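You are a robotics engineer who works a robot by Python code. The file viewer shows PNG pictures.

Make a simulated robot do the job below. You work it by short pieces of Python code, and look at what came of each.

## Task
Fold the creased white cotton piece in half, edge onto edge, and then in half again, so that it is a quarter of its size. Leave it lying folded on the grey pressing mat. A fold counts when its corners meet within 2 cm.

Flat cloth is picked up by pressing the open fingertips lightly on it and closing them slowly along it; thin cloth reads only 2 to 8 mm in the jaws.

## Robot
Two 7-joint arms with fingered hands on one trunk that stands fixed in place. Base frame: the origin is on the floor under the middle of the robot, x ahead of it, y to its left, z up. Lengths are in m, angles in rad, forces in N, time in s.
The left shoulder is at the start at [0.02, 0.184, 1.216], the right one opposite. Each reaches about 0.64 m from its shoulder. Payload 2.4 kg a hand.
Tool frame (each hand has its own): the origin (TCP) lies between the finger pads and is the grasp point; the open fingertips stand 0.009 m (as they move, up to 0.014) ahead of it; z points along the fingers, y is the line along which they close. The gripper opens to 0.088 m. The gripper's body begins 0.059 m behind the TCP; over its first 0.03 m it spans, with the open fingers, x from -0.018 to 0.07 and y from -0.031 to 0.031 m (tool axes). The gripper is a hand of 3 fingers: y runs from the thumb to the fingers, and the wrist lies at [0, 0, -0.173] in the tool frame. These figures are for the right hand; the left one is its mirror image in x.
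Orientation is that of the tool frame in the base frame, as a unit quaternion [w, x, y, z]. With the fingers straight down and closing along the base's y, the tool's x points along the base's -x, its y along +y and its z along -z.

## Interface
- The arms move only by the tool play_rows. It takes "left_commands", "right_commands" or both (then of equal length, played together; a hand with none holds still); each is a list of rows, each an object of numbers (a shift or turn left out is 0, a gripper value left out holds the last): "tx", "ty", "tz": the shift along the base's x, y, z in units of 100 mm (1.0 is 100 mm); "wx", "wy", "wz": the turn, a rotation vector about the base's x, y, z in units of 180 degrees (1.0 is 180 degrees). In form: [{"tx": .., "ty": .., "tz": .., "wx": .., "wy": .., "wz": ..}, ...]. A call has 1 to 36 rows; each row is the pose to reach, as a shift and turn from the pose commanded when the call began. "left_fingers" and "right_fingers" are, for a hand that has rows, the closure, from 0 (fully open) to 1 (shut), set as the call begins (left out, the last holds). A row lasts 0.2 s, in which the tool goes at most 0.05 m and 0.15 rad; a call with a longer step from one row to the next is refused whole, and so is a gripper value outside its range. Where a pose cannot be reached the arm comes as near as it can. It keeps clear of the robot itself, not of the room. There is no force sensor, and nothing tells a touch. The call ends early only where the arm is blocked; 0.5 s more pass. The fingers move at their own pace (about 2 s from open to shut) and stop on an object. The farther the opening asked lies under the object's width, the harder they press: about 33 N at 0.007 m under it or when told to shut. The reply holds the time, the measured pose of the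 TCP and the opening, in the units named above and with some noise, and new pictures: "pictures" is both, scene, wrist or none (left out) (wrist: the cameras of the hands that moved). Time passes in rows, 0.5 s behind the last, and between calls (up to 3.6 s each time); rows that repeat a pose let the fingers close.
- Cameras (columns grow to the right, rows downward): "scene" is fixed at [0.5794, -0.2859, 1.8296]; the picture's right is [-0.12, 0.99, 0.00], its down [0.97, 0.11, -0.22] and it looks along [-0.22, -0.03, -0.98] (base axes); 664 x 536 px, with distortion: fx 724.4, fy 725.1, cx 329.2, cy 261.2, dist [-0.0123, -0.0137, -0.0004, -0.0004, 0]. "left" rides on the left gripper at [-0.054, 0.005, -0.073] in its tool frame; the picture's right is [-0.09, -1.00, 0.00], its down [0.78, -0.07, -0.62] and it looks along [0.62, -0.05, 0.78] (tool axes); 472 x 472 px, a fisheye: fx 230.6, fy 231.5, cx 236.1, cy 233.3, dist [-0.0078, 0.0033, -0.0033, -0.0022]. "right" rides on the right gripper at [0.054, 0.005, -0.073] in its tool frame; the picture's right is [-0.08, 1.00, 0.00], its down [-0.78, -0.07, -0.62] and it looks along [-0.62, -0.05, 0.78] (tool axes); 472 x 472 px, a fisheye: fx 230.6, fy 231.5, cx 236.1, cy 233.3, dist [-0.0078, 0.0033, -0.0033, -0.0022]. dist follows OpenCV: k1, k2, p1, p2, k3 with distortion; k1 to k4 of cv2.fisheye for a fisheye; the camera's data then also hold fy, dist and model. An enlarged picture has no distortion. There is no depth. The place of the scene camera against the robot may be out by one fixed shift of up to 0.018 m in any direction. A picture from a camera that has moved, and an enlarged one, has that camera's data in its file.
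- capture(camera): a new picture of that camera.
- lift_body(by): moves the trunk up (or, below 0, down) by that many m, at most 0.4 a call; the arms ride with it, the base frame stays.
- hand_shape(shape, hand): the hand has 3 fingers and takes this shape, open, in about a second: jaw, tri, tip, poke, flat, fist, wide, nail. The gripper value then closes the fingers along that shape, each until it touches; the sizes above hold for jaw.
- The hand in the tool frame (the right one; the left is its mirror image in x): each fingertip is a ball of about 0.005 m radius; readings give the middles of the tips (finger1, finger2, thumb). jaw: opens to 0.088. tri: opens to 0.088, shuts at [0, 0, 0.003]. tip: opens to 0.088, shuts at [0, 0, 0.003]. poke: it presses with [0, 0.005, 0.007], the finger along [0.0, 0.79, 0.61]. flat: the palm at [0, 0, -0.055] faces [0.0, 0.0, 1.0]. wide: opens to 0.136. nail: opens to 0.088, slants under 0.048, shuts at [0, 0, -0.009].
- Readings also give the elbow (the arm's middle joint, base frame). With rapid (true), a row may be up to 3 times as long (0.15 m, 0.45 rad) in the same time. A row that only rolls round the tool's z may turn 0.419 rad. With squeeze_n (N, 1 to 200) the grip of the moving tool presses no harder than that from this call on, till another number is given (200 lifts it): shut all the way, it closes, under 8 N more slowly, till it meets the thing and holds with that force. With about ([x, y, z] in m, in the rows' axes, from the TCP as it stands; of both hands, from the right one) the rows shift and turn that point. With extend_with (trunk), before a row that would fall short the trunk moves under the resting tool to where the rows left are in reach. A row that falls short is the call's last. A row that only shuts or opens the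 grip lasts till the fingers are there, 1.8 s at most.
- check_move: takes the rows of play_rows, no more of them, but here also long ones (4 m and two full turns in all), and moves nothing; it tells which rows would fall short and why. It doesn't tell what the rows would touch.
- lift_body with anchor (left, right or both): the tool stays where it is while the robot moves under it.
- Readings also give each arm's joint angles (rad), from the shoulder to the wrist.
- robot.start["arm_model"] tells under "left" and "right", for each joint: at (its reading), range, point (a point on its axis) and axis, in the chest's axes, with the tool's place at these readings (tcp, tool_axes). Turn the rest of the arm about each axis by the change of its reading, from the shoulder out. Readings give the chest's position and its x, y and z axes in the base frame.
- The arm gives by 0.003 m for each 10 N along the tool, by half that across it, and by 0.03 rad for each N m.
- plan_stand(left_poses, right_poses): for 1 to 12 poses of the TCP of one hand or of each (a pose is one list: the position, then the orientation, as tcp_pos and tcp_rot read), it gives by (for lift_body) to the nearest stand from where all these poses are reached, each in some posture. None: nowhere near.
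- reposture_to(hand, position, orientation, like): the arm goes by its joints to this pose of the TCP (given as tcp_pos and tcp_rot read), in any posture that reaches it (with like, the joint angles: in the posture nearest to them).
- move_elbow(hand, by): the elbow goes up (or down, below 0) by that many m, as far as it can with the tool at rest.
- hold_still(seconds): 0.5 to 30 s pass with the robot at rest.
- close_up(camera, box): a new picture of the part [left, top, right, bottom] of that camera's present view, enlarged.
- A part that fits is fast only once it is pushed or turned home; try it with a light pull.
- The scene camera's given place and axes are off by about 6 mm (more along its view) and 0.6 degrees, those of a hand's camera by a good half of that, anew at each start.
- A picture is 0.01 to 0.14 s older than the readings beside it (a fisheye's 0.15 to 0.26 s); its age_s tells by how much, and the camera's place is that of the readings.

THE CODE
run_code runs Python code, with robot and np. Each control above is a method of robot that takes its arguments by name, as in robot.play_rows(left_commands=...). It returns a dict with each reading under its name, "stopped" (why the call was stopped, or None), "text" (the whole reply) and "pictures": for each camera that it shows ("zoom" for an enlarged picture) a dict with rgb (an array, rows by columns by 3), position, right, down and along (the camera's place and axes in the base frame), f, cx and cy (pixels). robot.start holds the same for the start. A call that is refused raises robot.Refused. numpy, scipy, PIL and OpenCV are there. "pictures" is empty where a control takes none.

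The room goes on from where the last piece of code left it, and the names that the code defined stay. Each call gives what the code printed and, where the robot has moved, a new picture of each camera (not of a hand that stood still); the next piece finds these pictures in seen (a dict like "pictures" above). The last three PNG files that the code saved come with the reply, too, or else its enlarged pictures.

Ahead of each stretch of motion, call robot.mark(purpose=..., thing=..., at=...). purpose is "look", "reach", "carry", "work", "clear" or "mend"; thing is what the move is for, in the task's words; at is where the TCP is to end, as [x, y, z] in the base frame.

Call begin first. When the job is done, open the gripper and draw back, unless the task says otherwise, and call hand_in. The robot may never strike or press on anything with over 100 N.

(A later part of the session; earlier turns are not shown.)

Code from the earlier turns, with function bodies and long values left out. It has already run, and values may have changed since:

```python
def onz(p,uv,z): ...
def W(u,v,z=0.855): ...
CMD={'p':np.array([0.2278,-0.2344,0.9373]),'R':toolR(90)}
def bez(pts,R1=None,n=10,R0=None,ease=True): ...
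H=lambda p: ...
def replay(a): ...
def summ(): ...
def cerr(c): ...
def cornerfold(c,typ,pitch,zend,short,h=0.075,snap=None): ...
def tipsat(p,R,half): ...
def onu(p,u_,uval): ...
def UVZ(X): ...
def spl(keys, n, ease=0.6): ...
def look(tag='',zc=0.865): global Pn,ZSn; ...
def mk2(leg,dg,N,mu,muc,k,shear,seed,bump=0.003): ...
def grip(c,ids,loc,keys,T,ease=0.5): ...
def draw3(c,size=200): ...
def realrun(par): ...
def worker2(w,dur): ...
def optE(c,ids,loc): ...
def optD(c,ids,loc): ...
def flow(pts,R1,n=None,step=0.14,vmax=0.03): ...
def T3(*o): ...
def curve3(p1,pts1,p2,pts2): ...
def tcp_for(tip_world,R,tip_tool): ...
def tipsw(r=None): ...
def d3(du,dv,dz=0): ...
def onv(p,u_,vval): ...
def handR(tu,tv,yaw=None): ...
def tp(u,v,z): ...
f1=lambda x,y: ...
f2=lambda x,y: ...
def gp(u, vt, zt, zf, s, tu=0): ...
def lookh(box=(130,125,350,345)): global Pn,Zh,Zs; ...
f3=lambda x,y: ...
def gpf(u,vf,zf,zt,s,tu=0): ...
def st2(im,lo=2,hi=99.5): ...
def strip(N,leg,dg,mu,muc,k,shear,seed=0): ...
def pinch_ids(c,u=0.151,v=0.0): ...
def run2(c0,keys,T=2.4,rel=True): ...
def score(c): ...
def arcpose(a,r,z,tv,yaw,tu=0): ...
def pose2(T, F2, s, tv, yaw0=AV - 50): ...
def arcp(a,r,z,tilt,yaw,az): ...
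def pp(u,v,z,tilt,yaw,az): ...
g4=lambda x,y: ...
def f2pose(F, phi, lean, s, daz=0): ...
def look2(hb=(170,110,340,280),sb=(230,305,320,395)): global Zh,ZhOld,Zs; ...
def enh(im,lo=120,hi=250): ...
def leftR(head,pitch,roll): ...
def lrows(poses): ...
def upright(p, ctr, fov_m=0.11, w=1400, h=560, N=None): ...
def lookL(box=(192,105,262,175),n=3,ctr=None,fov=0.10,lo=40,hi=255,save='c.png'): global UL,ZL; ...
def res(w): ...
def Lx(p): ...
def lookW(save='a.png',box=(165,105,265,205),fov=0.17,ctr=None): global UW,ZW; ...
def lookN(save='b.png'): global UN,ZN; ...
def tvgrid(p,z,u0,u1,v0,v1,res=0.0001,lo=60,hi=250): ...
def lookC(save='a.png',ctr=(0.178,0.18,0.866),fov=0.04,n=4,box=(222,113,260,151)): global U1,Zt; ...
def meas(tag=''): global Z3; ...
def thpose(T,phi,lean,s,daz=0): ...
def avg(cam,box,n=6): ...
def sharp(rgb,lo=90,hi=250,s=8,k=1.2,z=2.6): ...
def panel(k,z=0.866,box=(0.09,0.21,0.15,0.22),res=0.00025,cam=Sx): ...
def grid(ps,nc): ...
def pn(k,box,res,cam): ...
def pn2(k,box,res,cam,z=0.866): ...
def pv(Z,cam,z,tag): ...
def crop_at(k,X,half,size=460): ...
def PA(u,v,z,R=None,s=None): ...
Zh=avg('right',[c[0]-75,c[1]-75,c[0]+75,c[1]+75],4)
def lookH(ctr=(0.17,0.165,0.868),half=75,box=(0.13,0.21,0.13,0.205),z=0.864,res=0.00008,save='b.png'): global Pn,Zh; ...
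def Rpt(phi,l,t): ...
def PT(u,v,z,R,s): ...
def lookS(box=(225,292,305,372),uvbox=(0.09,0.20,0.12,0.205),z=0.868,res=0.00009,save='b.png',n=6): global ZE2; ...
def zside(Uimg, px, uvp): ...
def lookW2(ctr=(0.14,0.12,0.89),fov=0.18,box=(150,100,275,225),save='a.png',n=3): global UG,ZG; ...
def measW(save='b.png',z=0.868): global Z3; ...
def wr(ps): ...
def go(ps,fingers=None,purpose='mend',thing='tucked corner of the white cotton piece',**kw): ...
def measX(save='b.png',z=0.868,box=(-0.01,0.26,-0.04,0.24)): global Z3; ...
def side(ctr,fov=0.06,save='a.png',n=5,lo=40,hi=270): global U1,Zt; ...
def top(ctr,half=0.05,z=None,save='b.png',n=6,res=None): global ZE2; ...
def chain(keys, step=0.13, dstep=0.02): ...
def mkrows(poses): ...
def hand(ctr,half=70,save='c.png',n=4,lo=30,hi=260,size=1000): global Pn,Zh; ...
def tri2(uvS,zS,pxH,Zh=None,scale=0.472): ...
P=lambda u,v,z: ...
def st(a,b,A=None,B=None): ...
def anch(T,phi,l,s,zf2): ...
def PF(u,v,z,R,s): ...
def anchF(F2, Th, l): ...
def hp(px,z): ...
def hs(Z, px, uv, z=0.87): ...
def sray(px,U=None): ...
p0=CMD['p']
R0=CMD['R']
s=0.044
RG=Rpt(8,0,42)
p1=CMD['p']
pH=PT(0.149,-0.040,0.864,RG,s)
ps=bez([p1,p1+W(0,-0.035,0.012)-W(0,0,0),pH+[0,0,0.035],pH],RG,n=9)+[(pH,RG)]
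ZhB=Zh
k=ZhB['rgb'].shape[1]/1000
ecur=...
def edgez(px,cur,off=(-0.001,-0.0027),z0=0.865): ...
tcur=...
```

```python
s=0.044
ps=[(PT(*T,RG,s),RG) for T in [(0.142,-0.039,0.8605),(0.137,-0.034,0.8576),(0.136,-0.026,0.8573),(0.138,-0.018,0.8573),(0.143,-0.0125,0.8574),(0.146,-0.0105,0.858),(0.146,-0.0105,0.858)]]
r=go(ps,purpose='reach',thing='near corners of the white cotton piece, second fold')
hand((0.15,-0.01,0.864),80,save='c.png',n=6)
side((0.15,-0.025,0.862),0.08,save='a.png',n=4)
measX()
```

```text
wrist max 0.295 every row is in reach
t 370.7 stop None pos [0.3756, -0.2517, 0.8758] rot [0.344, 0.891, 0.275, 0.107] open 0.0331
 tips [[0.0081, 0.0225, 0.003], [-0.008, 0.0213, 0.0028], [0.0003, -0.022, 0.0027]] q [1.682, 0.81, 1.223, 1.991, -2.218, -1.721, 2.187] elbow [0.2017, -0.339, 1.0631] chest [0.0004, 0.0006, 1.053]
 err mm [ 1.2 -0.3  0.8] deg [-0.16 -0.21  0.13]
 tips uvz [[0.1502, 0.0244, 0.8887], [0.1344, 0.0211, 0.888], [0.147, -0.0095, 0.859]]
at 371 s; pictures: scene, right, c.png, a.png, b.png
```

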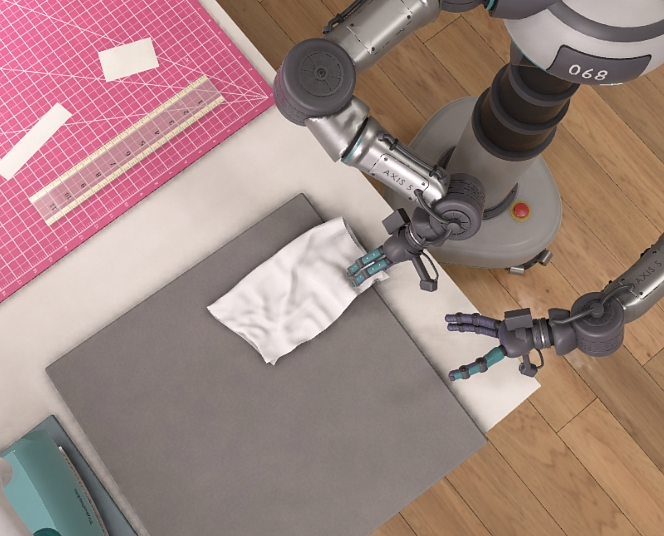

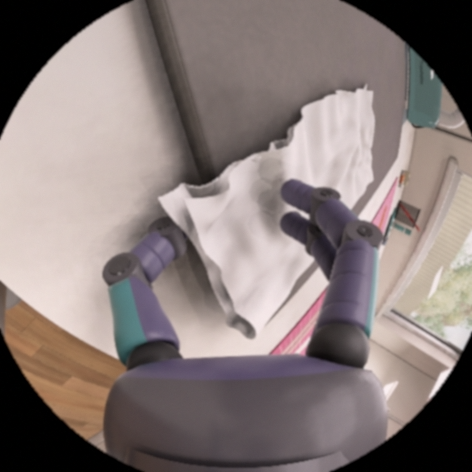

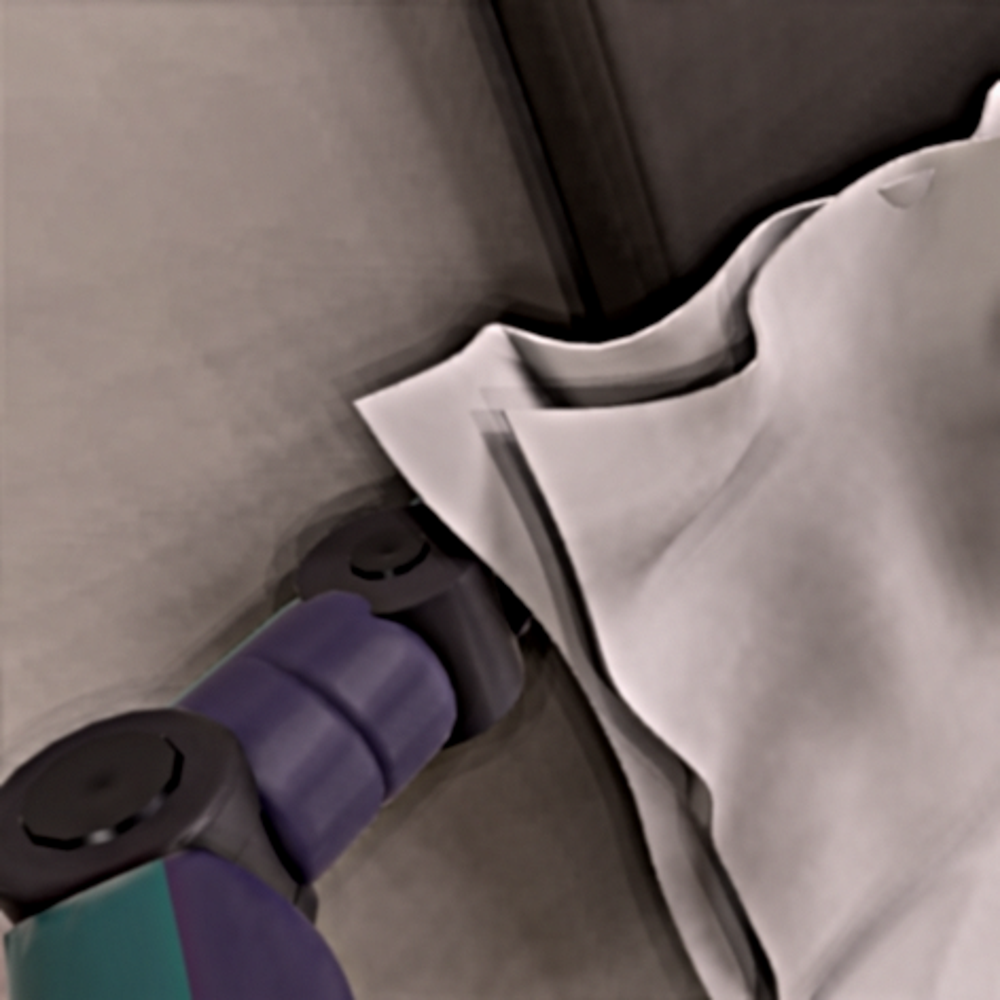

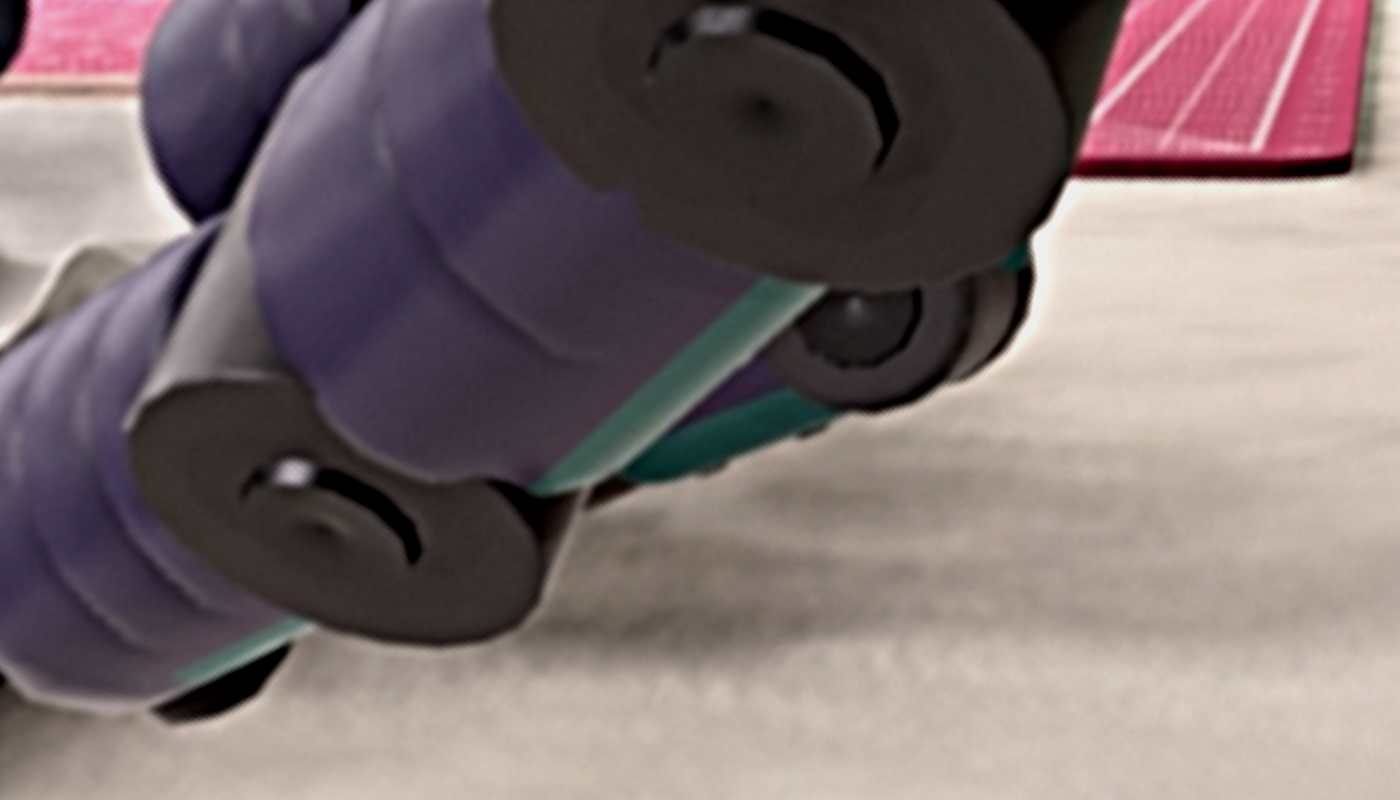

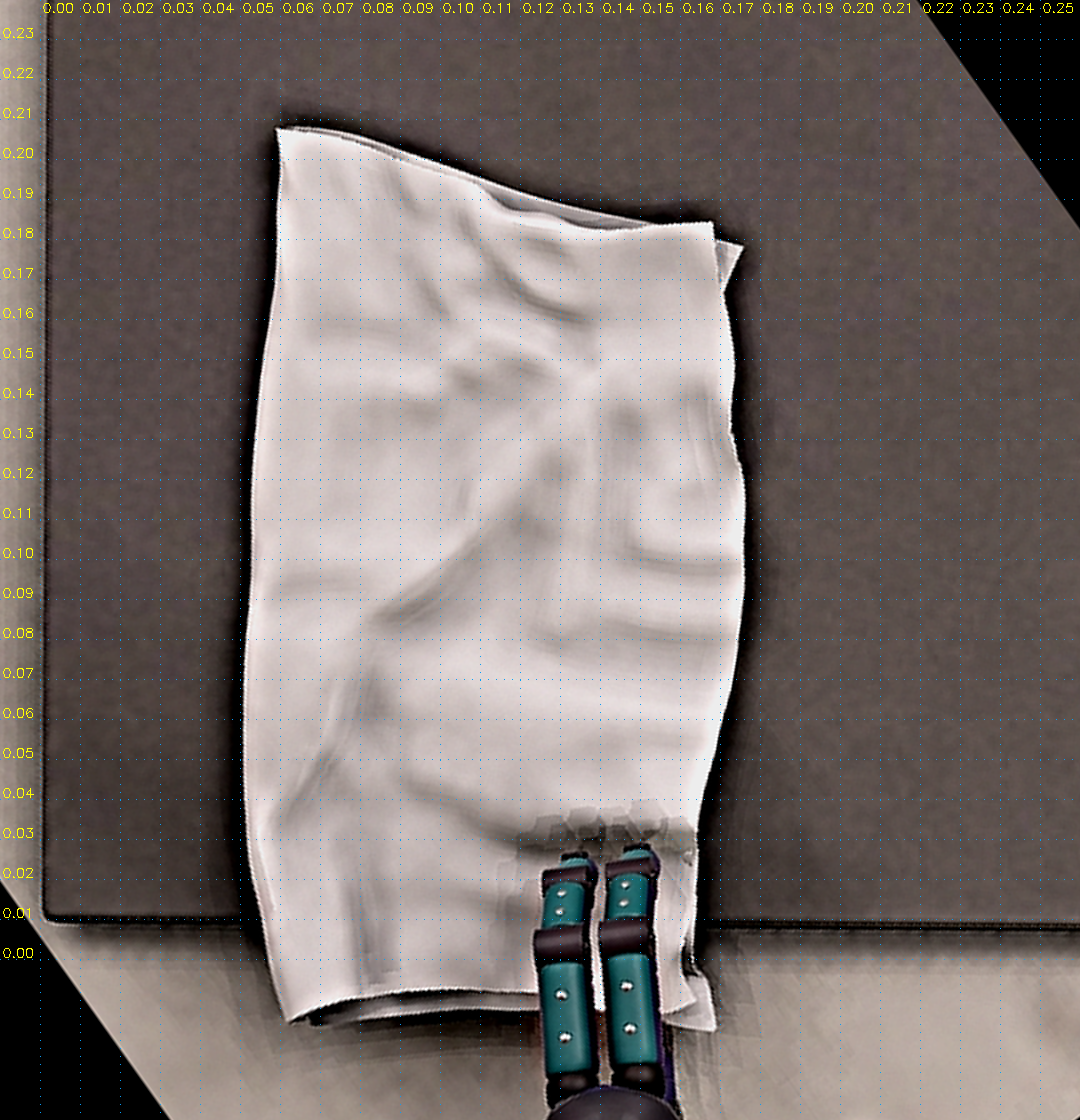

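```python
p0=CMD['p'];R0=CMD['R']
r=go([(p0+[0,0,0.0005],R0)]*6,fingers=1.0,purpose='reach',thing='near corners of the white cotton piece, second fold',squeeze_n=5)
hand((0.15,0.0,0.872),80,save='c.png',n=6)
side((0.15,0.03,0.868),0.12,save='a.png',n=4)
measX()
```

```text
wrist max 0.295 every row is in reach
t 373.2 stop None pos [0.3755, -0.2516, 0.8759] rot [0.344, 0.891, 0.275, 0.107] open 0.0002
 tips [[0.0078, 0.0017, 0.0034], [-0.0079, 0.0008, 0.0042], [-0.0007, -0.0079, 0.0027]] q [1.682, 0.81, 1.223, 1.991, -2.218, -1.721, 2.187] elbow [0.2017, -0.339, 1.0631] chest [0.0004, 0.0006, 1.053]
 err mm [ 1.1 -0.2  0.4] deg [-0.16 -0.21  0.13]
 tips uvz [[0.152, 0.0092, 0.8745], [0.1364, 0.0069, 0.8733], [0.1446, 0.0005, 0.8686]]
at 373 s; pictures: scene, right, c.png, a.png, b.png
```

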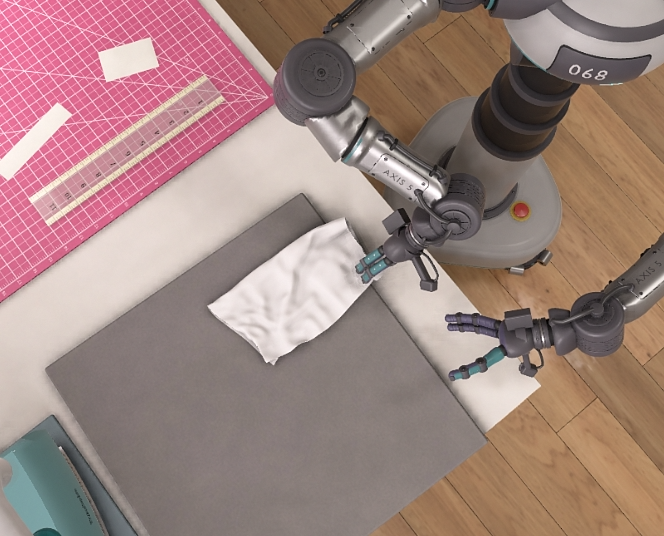

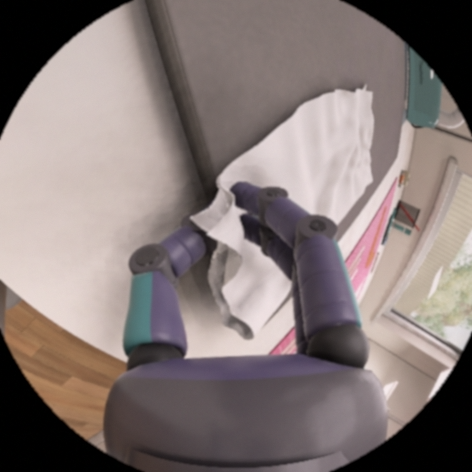

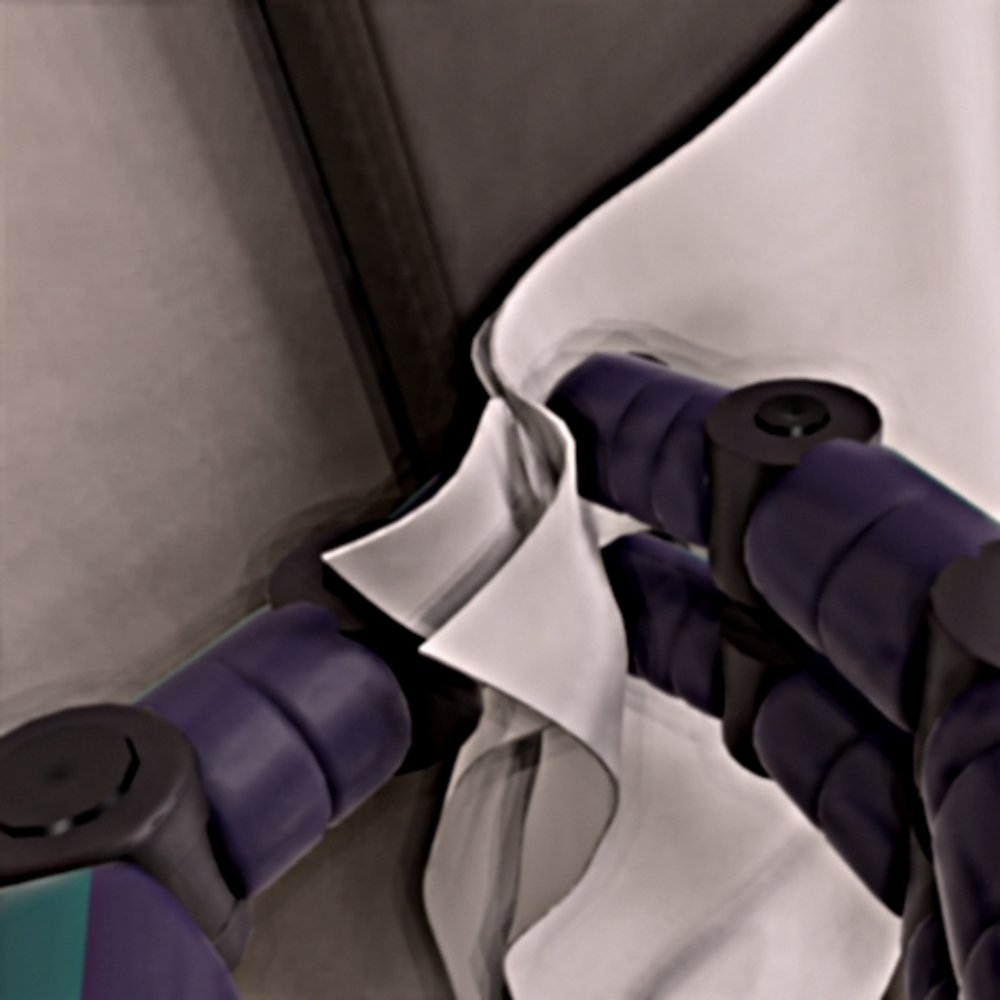

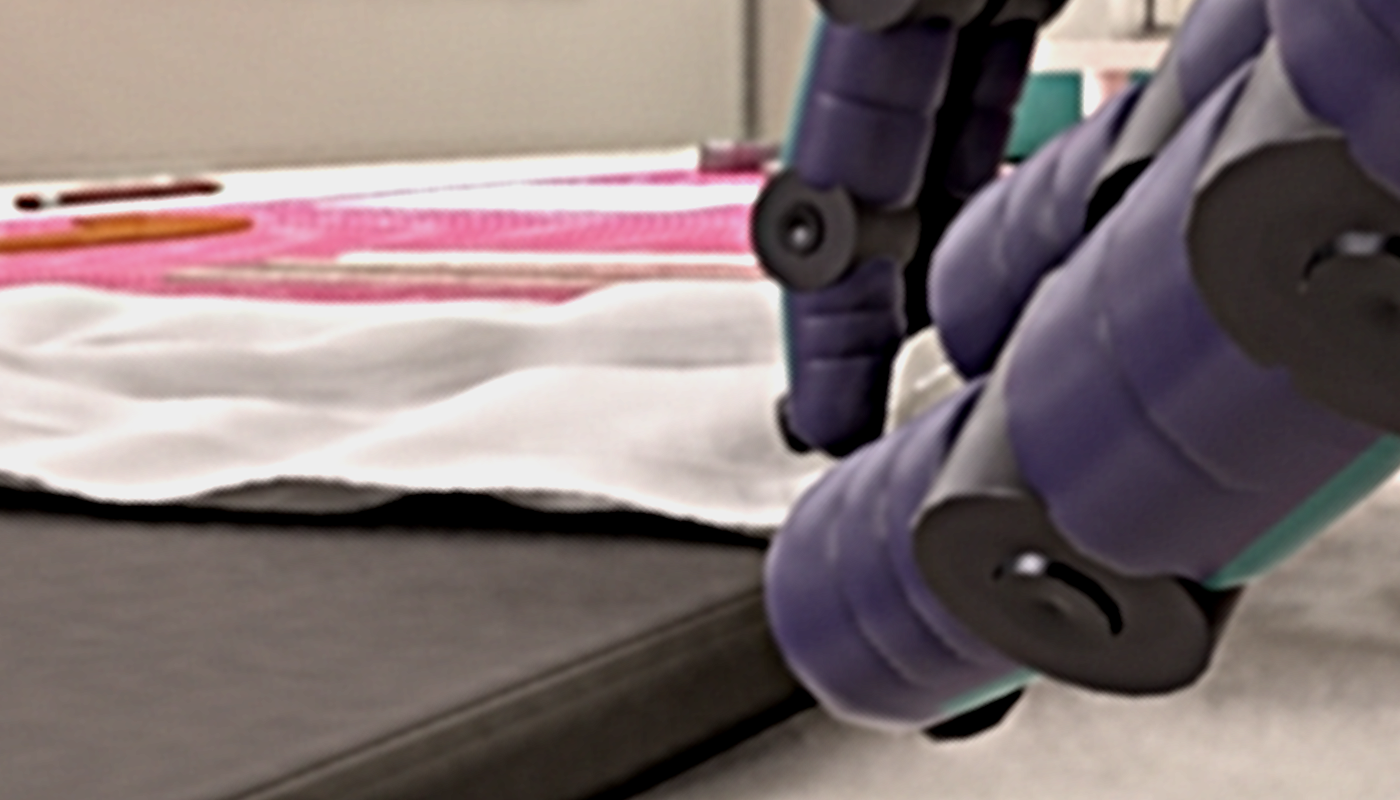

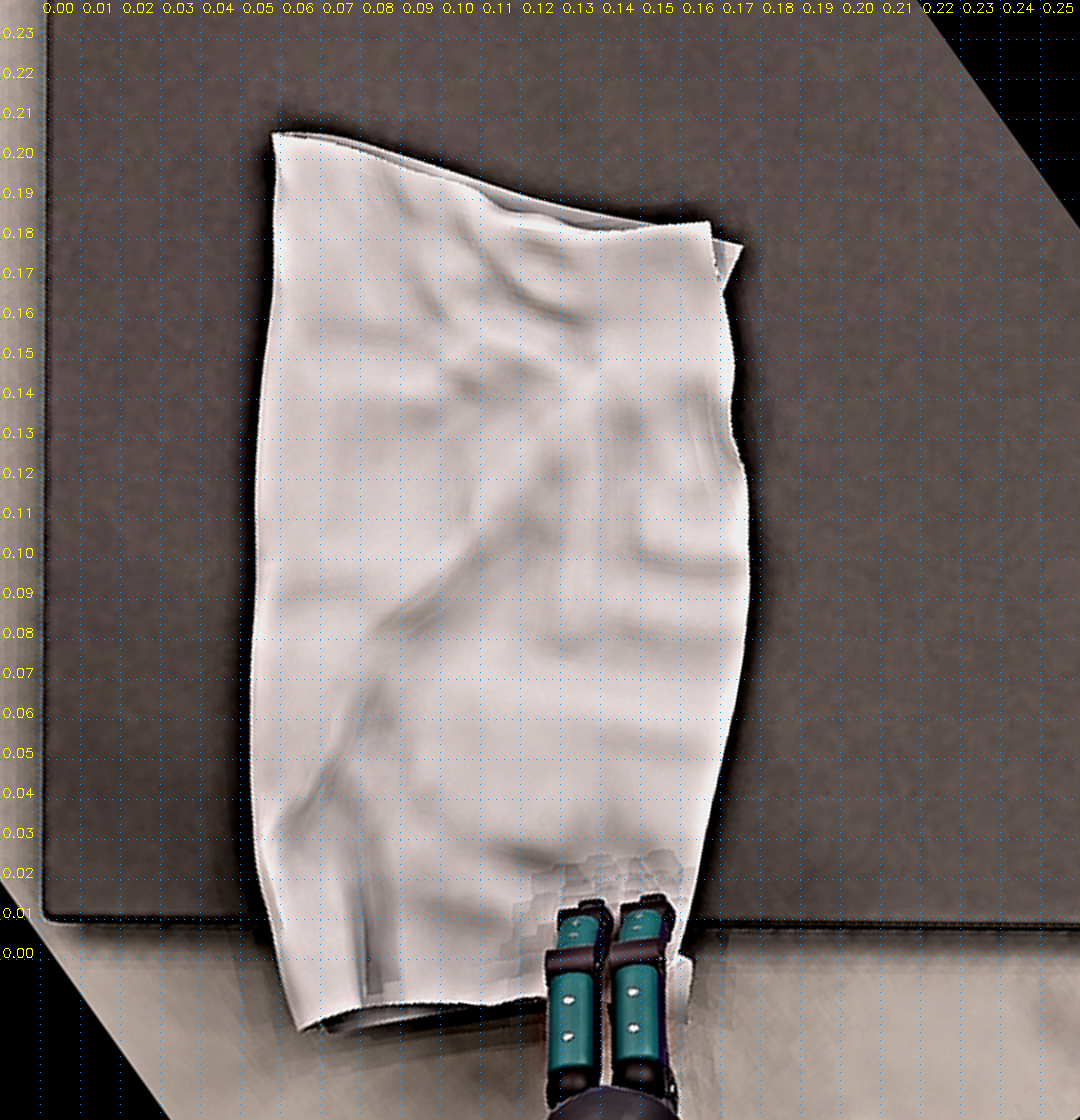

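```python
c0=UVZ(CMD['p'])[0];print(c0)
ps=[]
ths=[16,27,39,52,65,78,91,103,114,123,130,133,133]
for th in ths:
    f=(th-9)/(133-9);rr=0.0715-0.004*min(1,f*2);a=np.radians(th)
    u=c0[0]+(0.152-c0[0])*f
    R=Rpt(8-20*f,0,42-30*min(1,f*1.25))
    ps.append((W(u,0.074-rr*np.cos(a),0.865+rr*np.sin(a)),R))
r=go(ps,purpose='work',thing='white cotton piece, second fold')
hand((0.152,0.12,0.905),150,save='c.png',n=4)
side((0.15,0.11,0.885),0.2,save='a.png',n=4)
measX()
```

```text
[0.14400401 0.00370222 0.87545031]
wrist max 0.429 every row is in reach
t 376.1 stop None pos [0.4601, -0.332, 0.9143] rot [0.093, 0.886, 0.452, 0.049] open 0.0002
 tips [[0.0078, 0.0017, 0.0034], [-0.0077, 0.0029, 0.0035], [-0.0002, -0.0061, 0.0027]] q [1.738, 0.763, 1.375, 0.981, -1.583, -1.429, 0.841] elbow [0.2111, -0.3314, 1.0796] chest [0.0005, 0.0006, 1.053]
 err mm [ 1.7  0.2 -0.1] deg [ 0.09 -0.15 -0.13]
 tips uvz [[0.1615, 0.1217, 0.9114], [0.1466, 0.1261, 0.9115], [0.1521, 0.1158, 0.9104]]
at 383 s; pictures: scene, right, c.png, a.png, b.png
```

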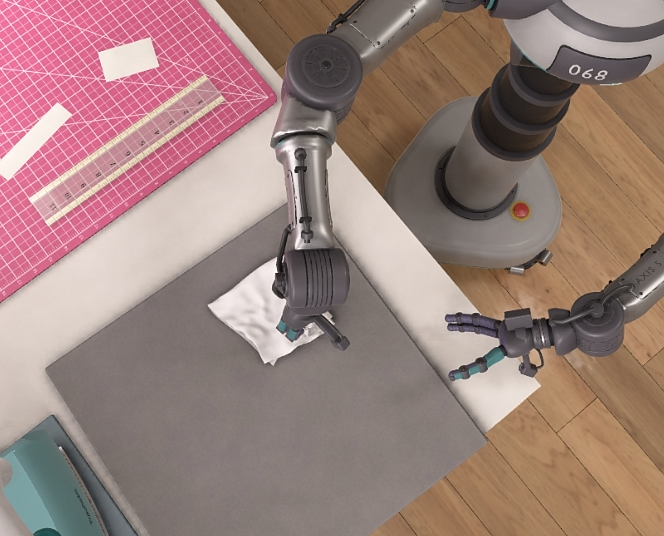

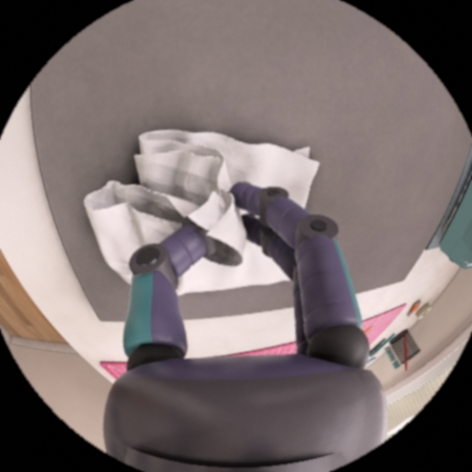

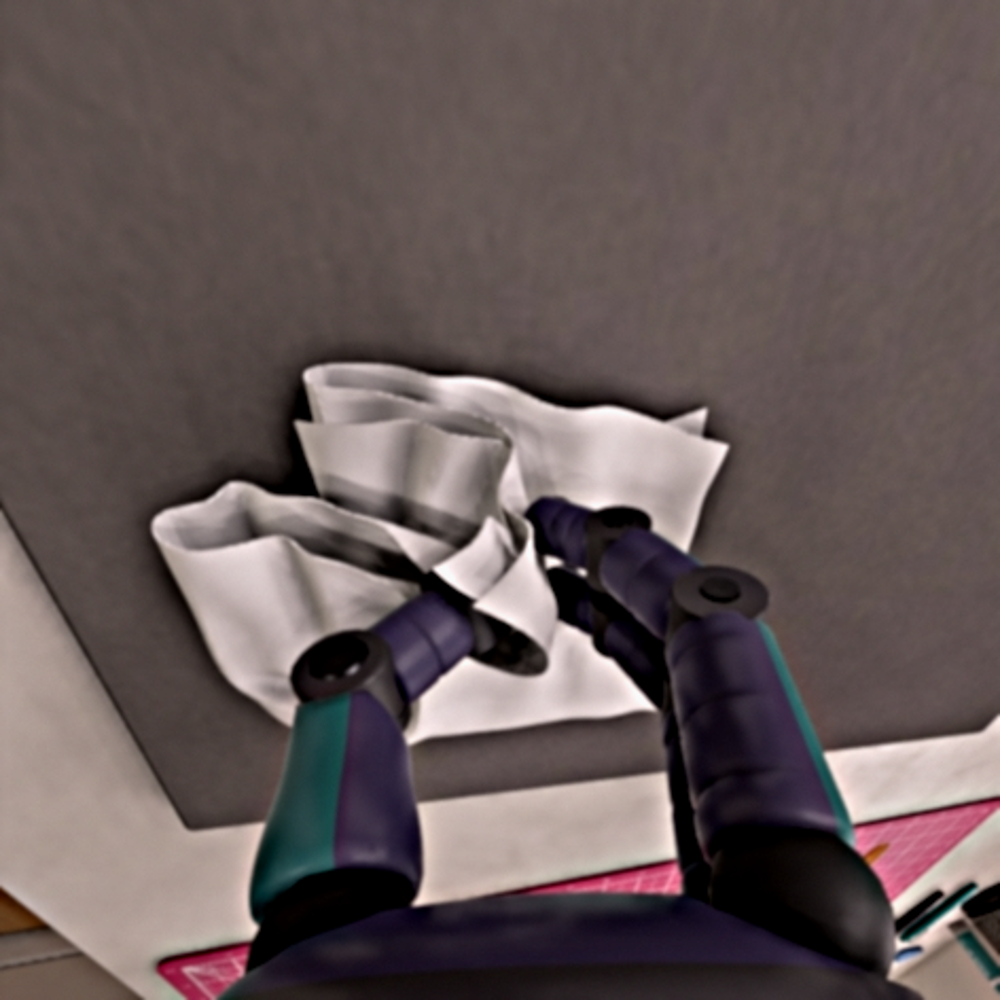

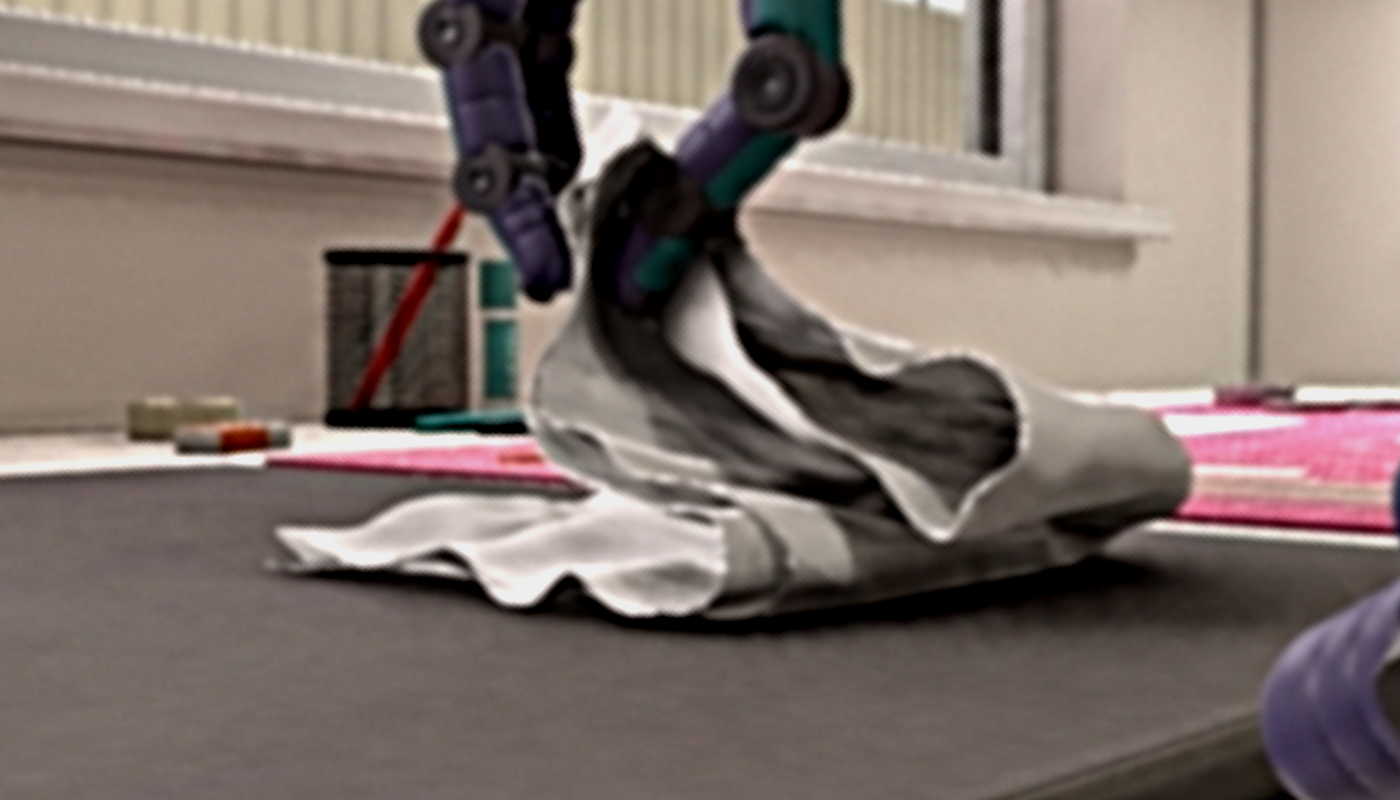

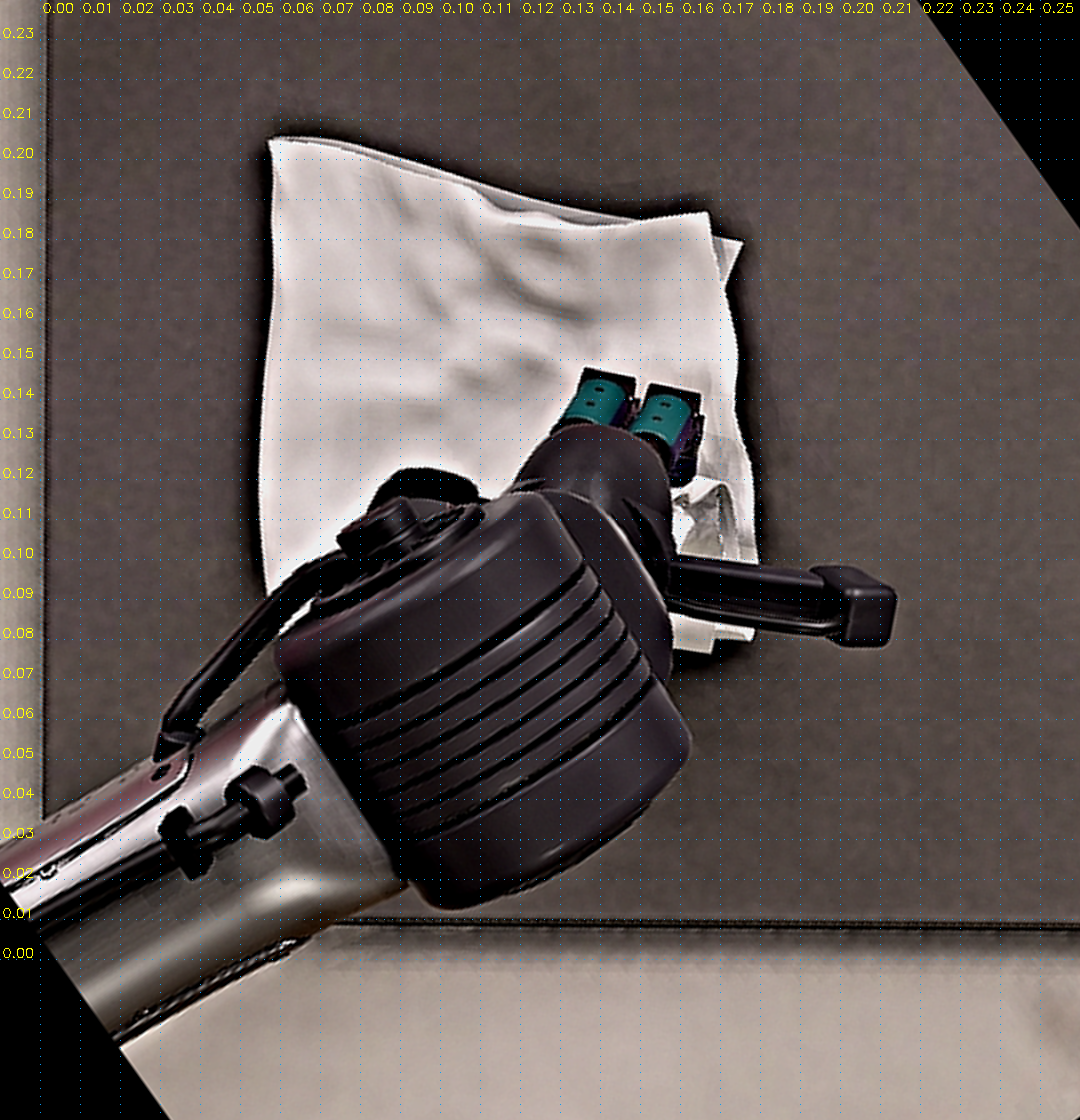

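```python
p0=CMD['p'];R1=Rpt(-12,2,13);p1=W(0.155,0.146,0.883)
ps=bez([p0,W(0.154,0.143,0.905),p1],R1,n=5)+[(p1,R1)]
r=go(ps,purpose='work',thing='white cotton piece, second fold')
hand((0.152,0.13,0.88),170,save='c.png',n=4);ZhA=Zh
side((0.15,0.125,0.88),0.18,save='a.png',n=4)
measX()
```

```text
wrist max 0.448 every row is in reach
t 388.2 stop None pos [0.4795, -0.3489, 0.8836] rot [0.096, 0.883, 0.454, 0.068] open 0.0002
 tips [[0.0078, 0.0017, 0.0034], [-0.0077, 0.0029, 0.0035], [-0.0002, -0.0061, 0.0027]] q [1.639, 0.684, 1.377, 0.742, -1.543, -1.306, 0.688] elbow [0.2209, -0.3153, 1.0604] chest [0.0005, 0.0006, 1.053]
 err mm [1.4 0.5 0.6] deg [-0.27 -0.27 -0.03]
 tips uvz [[0.1646, 0.1472, 0.8809], [0.1497, 0.1517, 0.8806], [0.1552, 0.1414, 0.8796]]
at 394 s; pictures: scene, right, c.png, a.png, b.png
```

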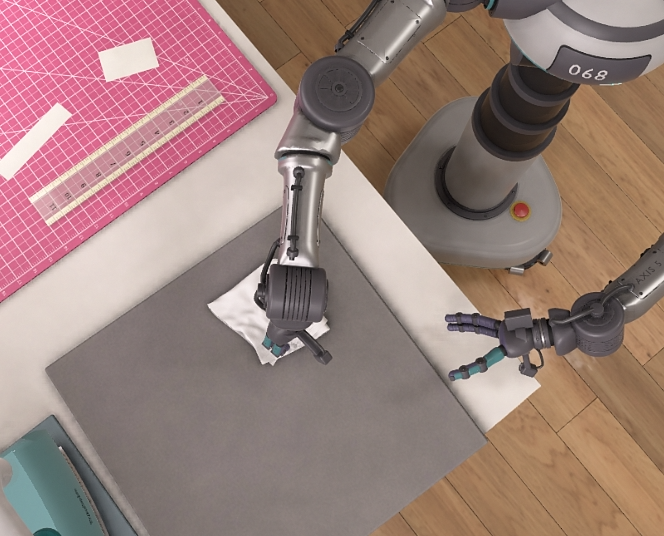

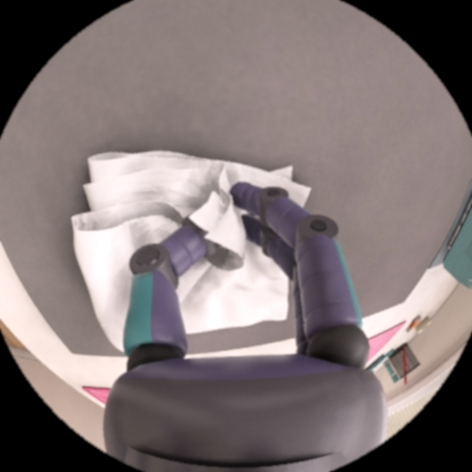

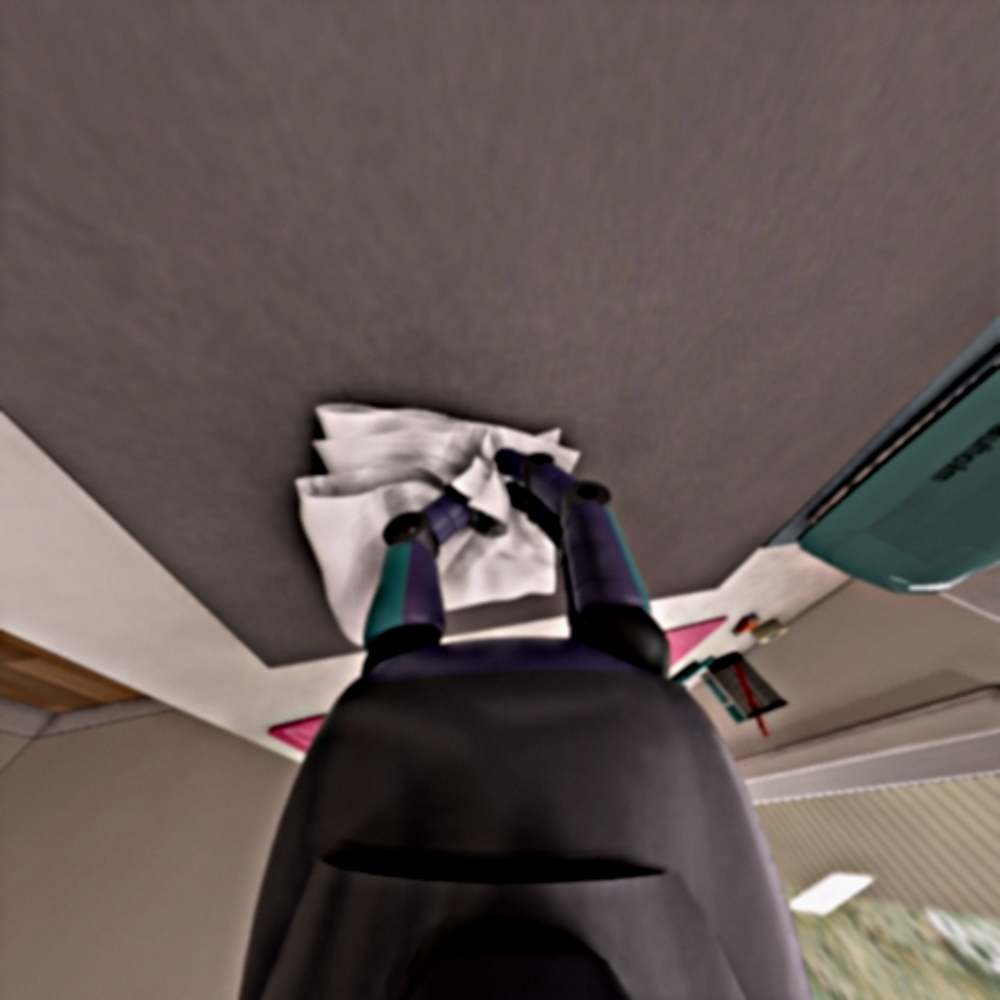

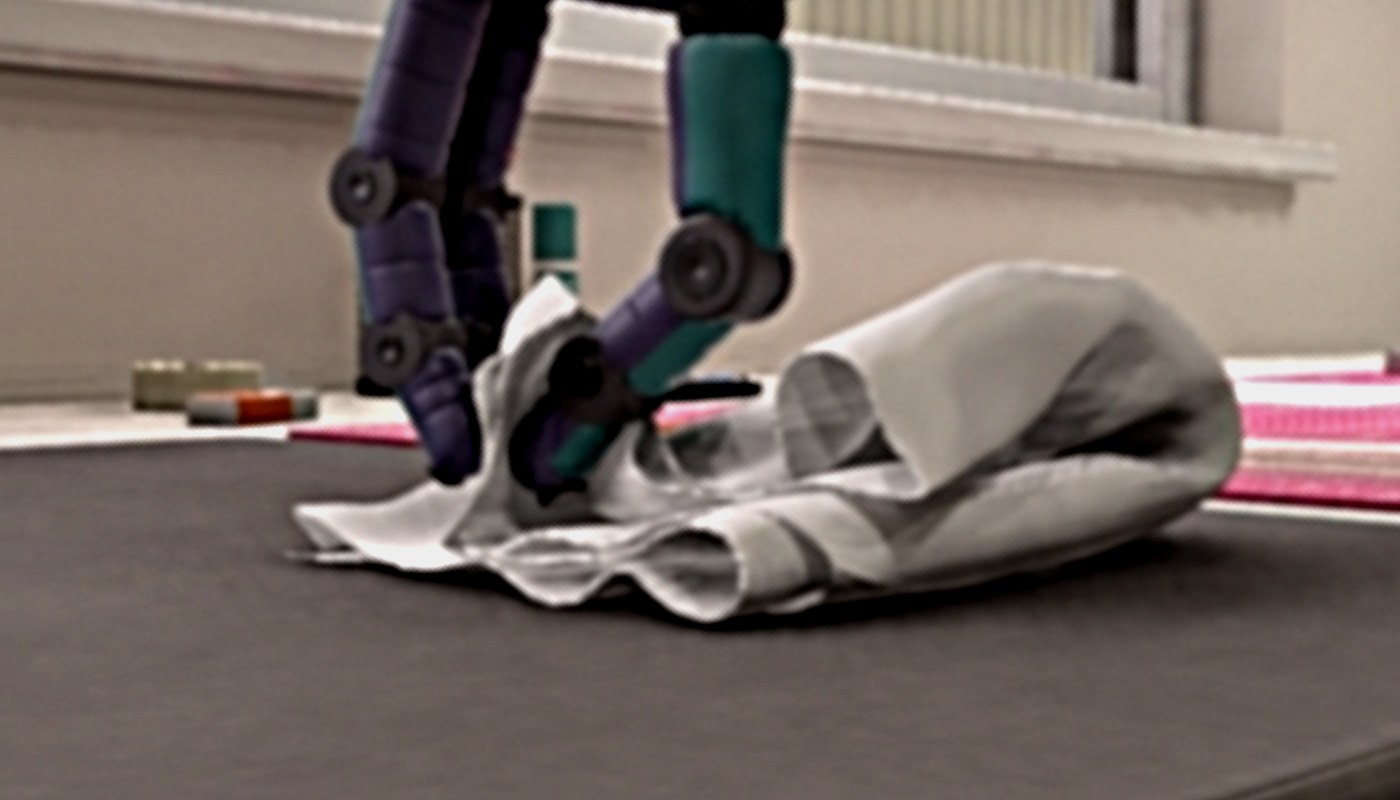

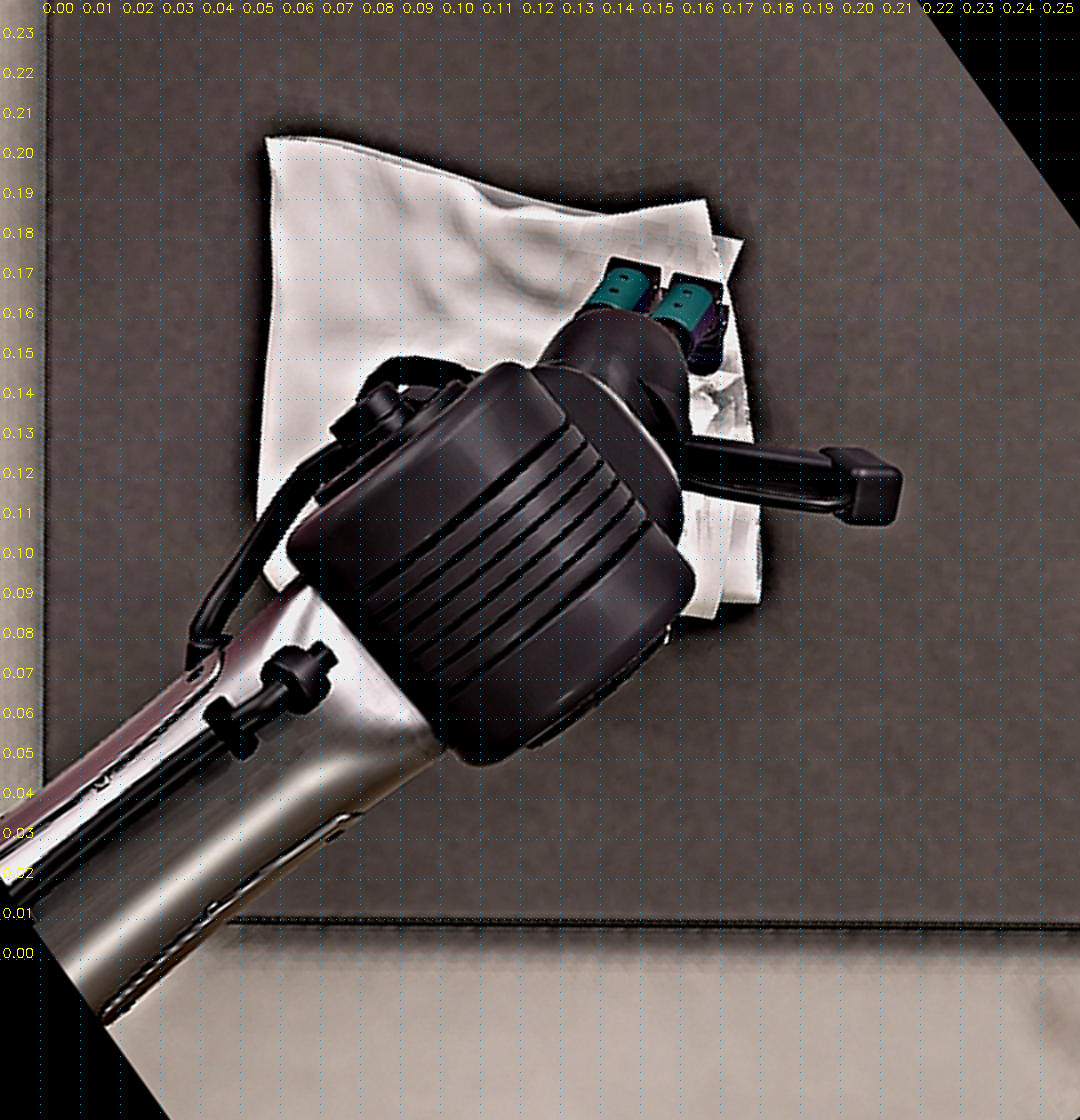

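```python
p0=CMD['p'];R0=CMD['R'];s=0.040
dv=W(0,1,0)-W(0,0,0)
r=go([(p0+dv*0.002+[0,0,0.001],R0),(p0+dv*0.004+[0,0,0.002],R0),(p0+dv*0.004+[0,0,0.003],R0),(p0+dv*0.003+[0,0,0.006],R0)],fingers=1-(s-0.011)/0.088,purpose='clear',thing='corners of the white cotton piece, second fold',squeeze_n=20)
side((0.15,0.125,0.88),0.18,save='a.png',n=4)
hand((0.165,0.14,0.88),110,save='c.png',n=4)
```

```text
wrist max 0.452 every row is in reach
t 394.9 stop None pos [0.4812, -0.3504, 0.8883] rot [0.096, 0.883, 0.454, 0.068] open 0.0289
 tips [[0.0079, 0.0197, 0.0032], [-0.0078, 0.0202, 0.0042], [0.0004, -0.0201, 0.0025]] q [1.648, 0.67, 1.377, 0.705, -1.536, -1.318, 0.663] elbow [0.2264, -0.3147, 1.0626] chest [0.0005, 0.0006, 1.053]
 err mm [ 1.1  1.2 -0.7] deg [-0.27 -0.27 -0.03]
 tips uvz [[0.1686, 0.1666, 0.89], [0.1535, 0.1706, 0.8886], [0.1532, 0.1301, 0.8812]]
at 395 s; pictures: scene, right, a.png, c.png
```

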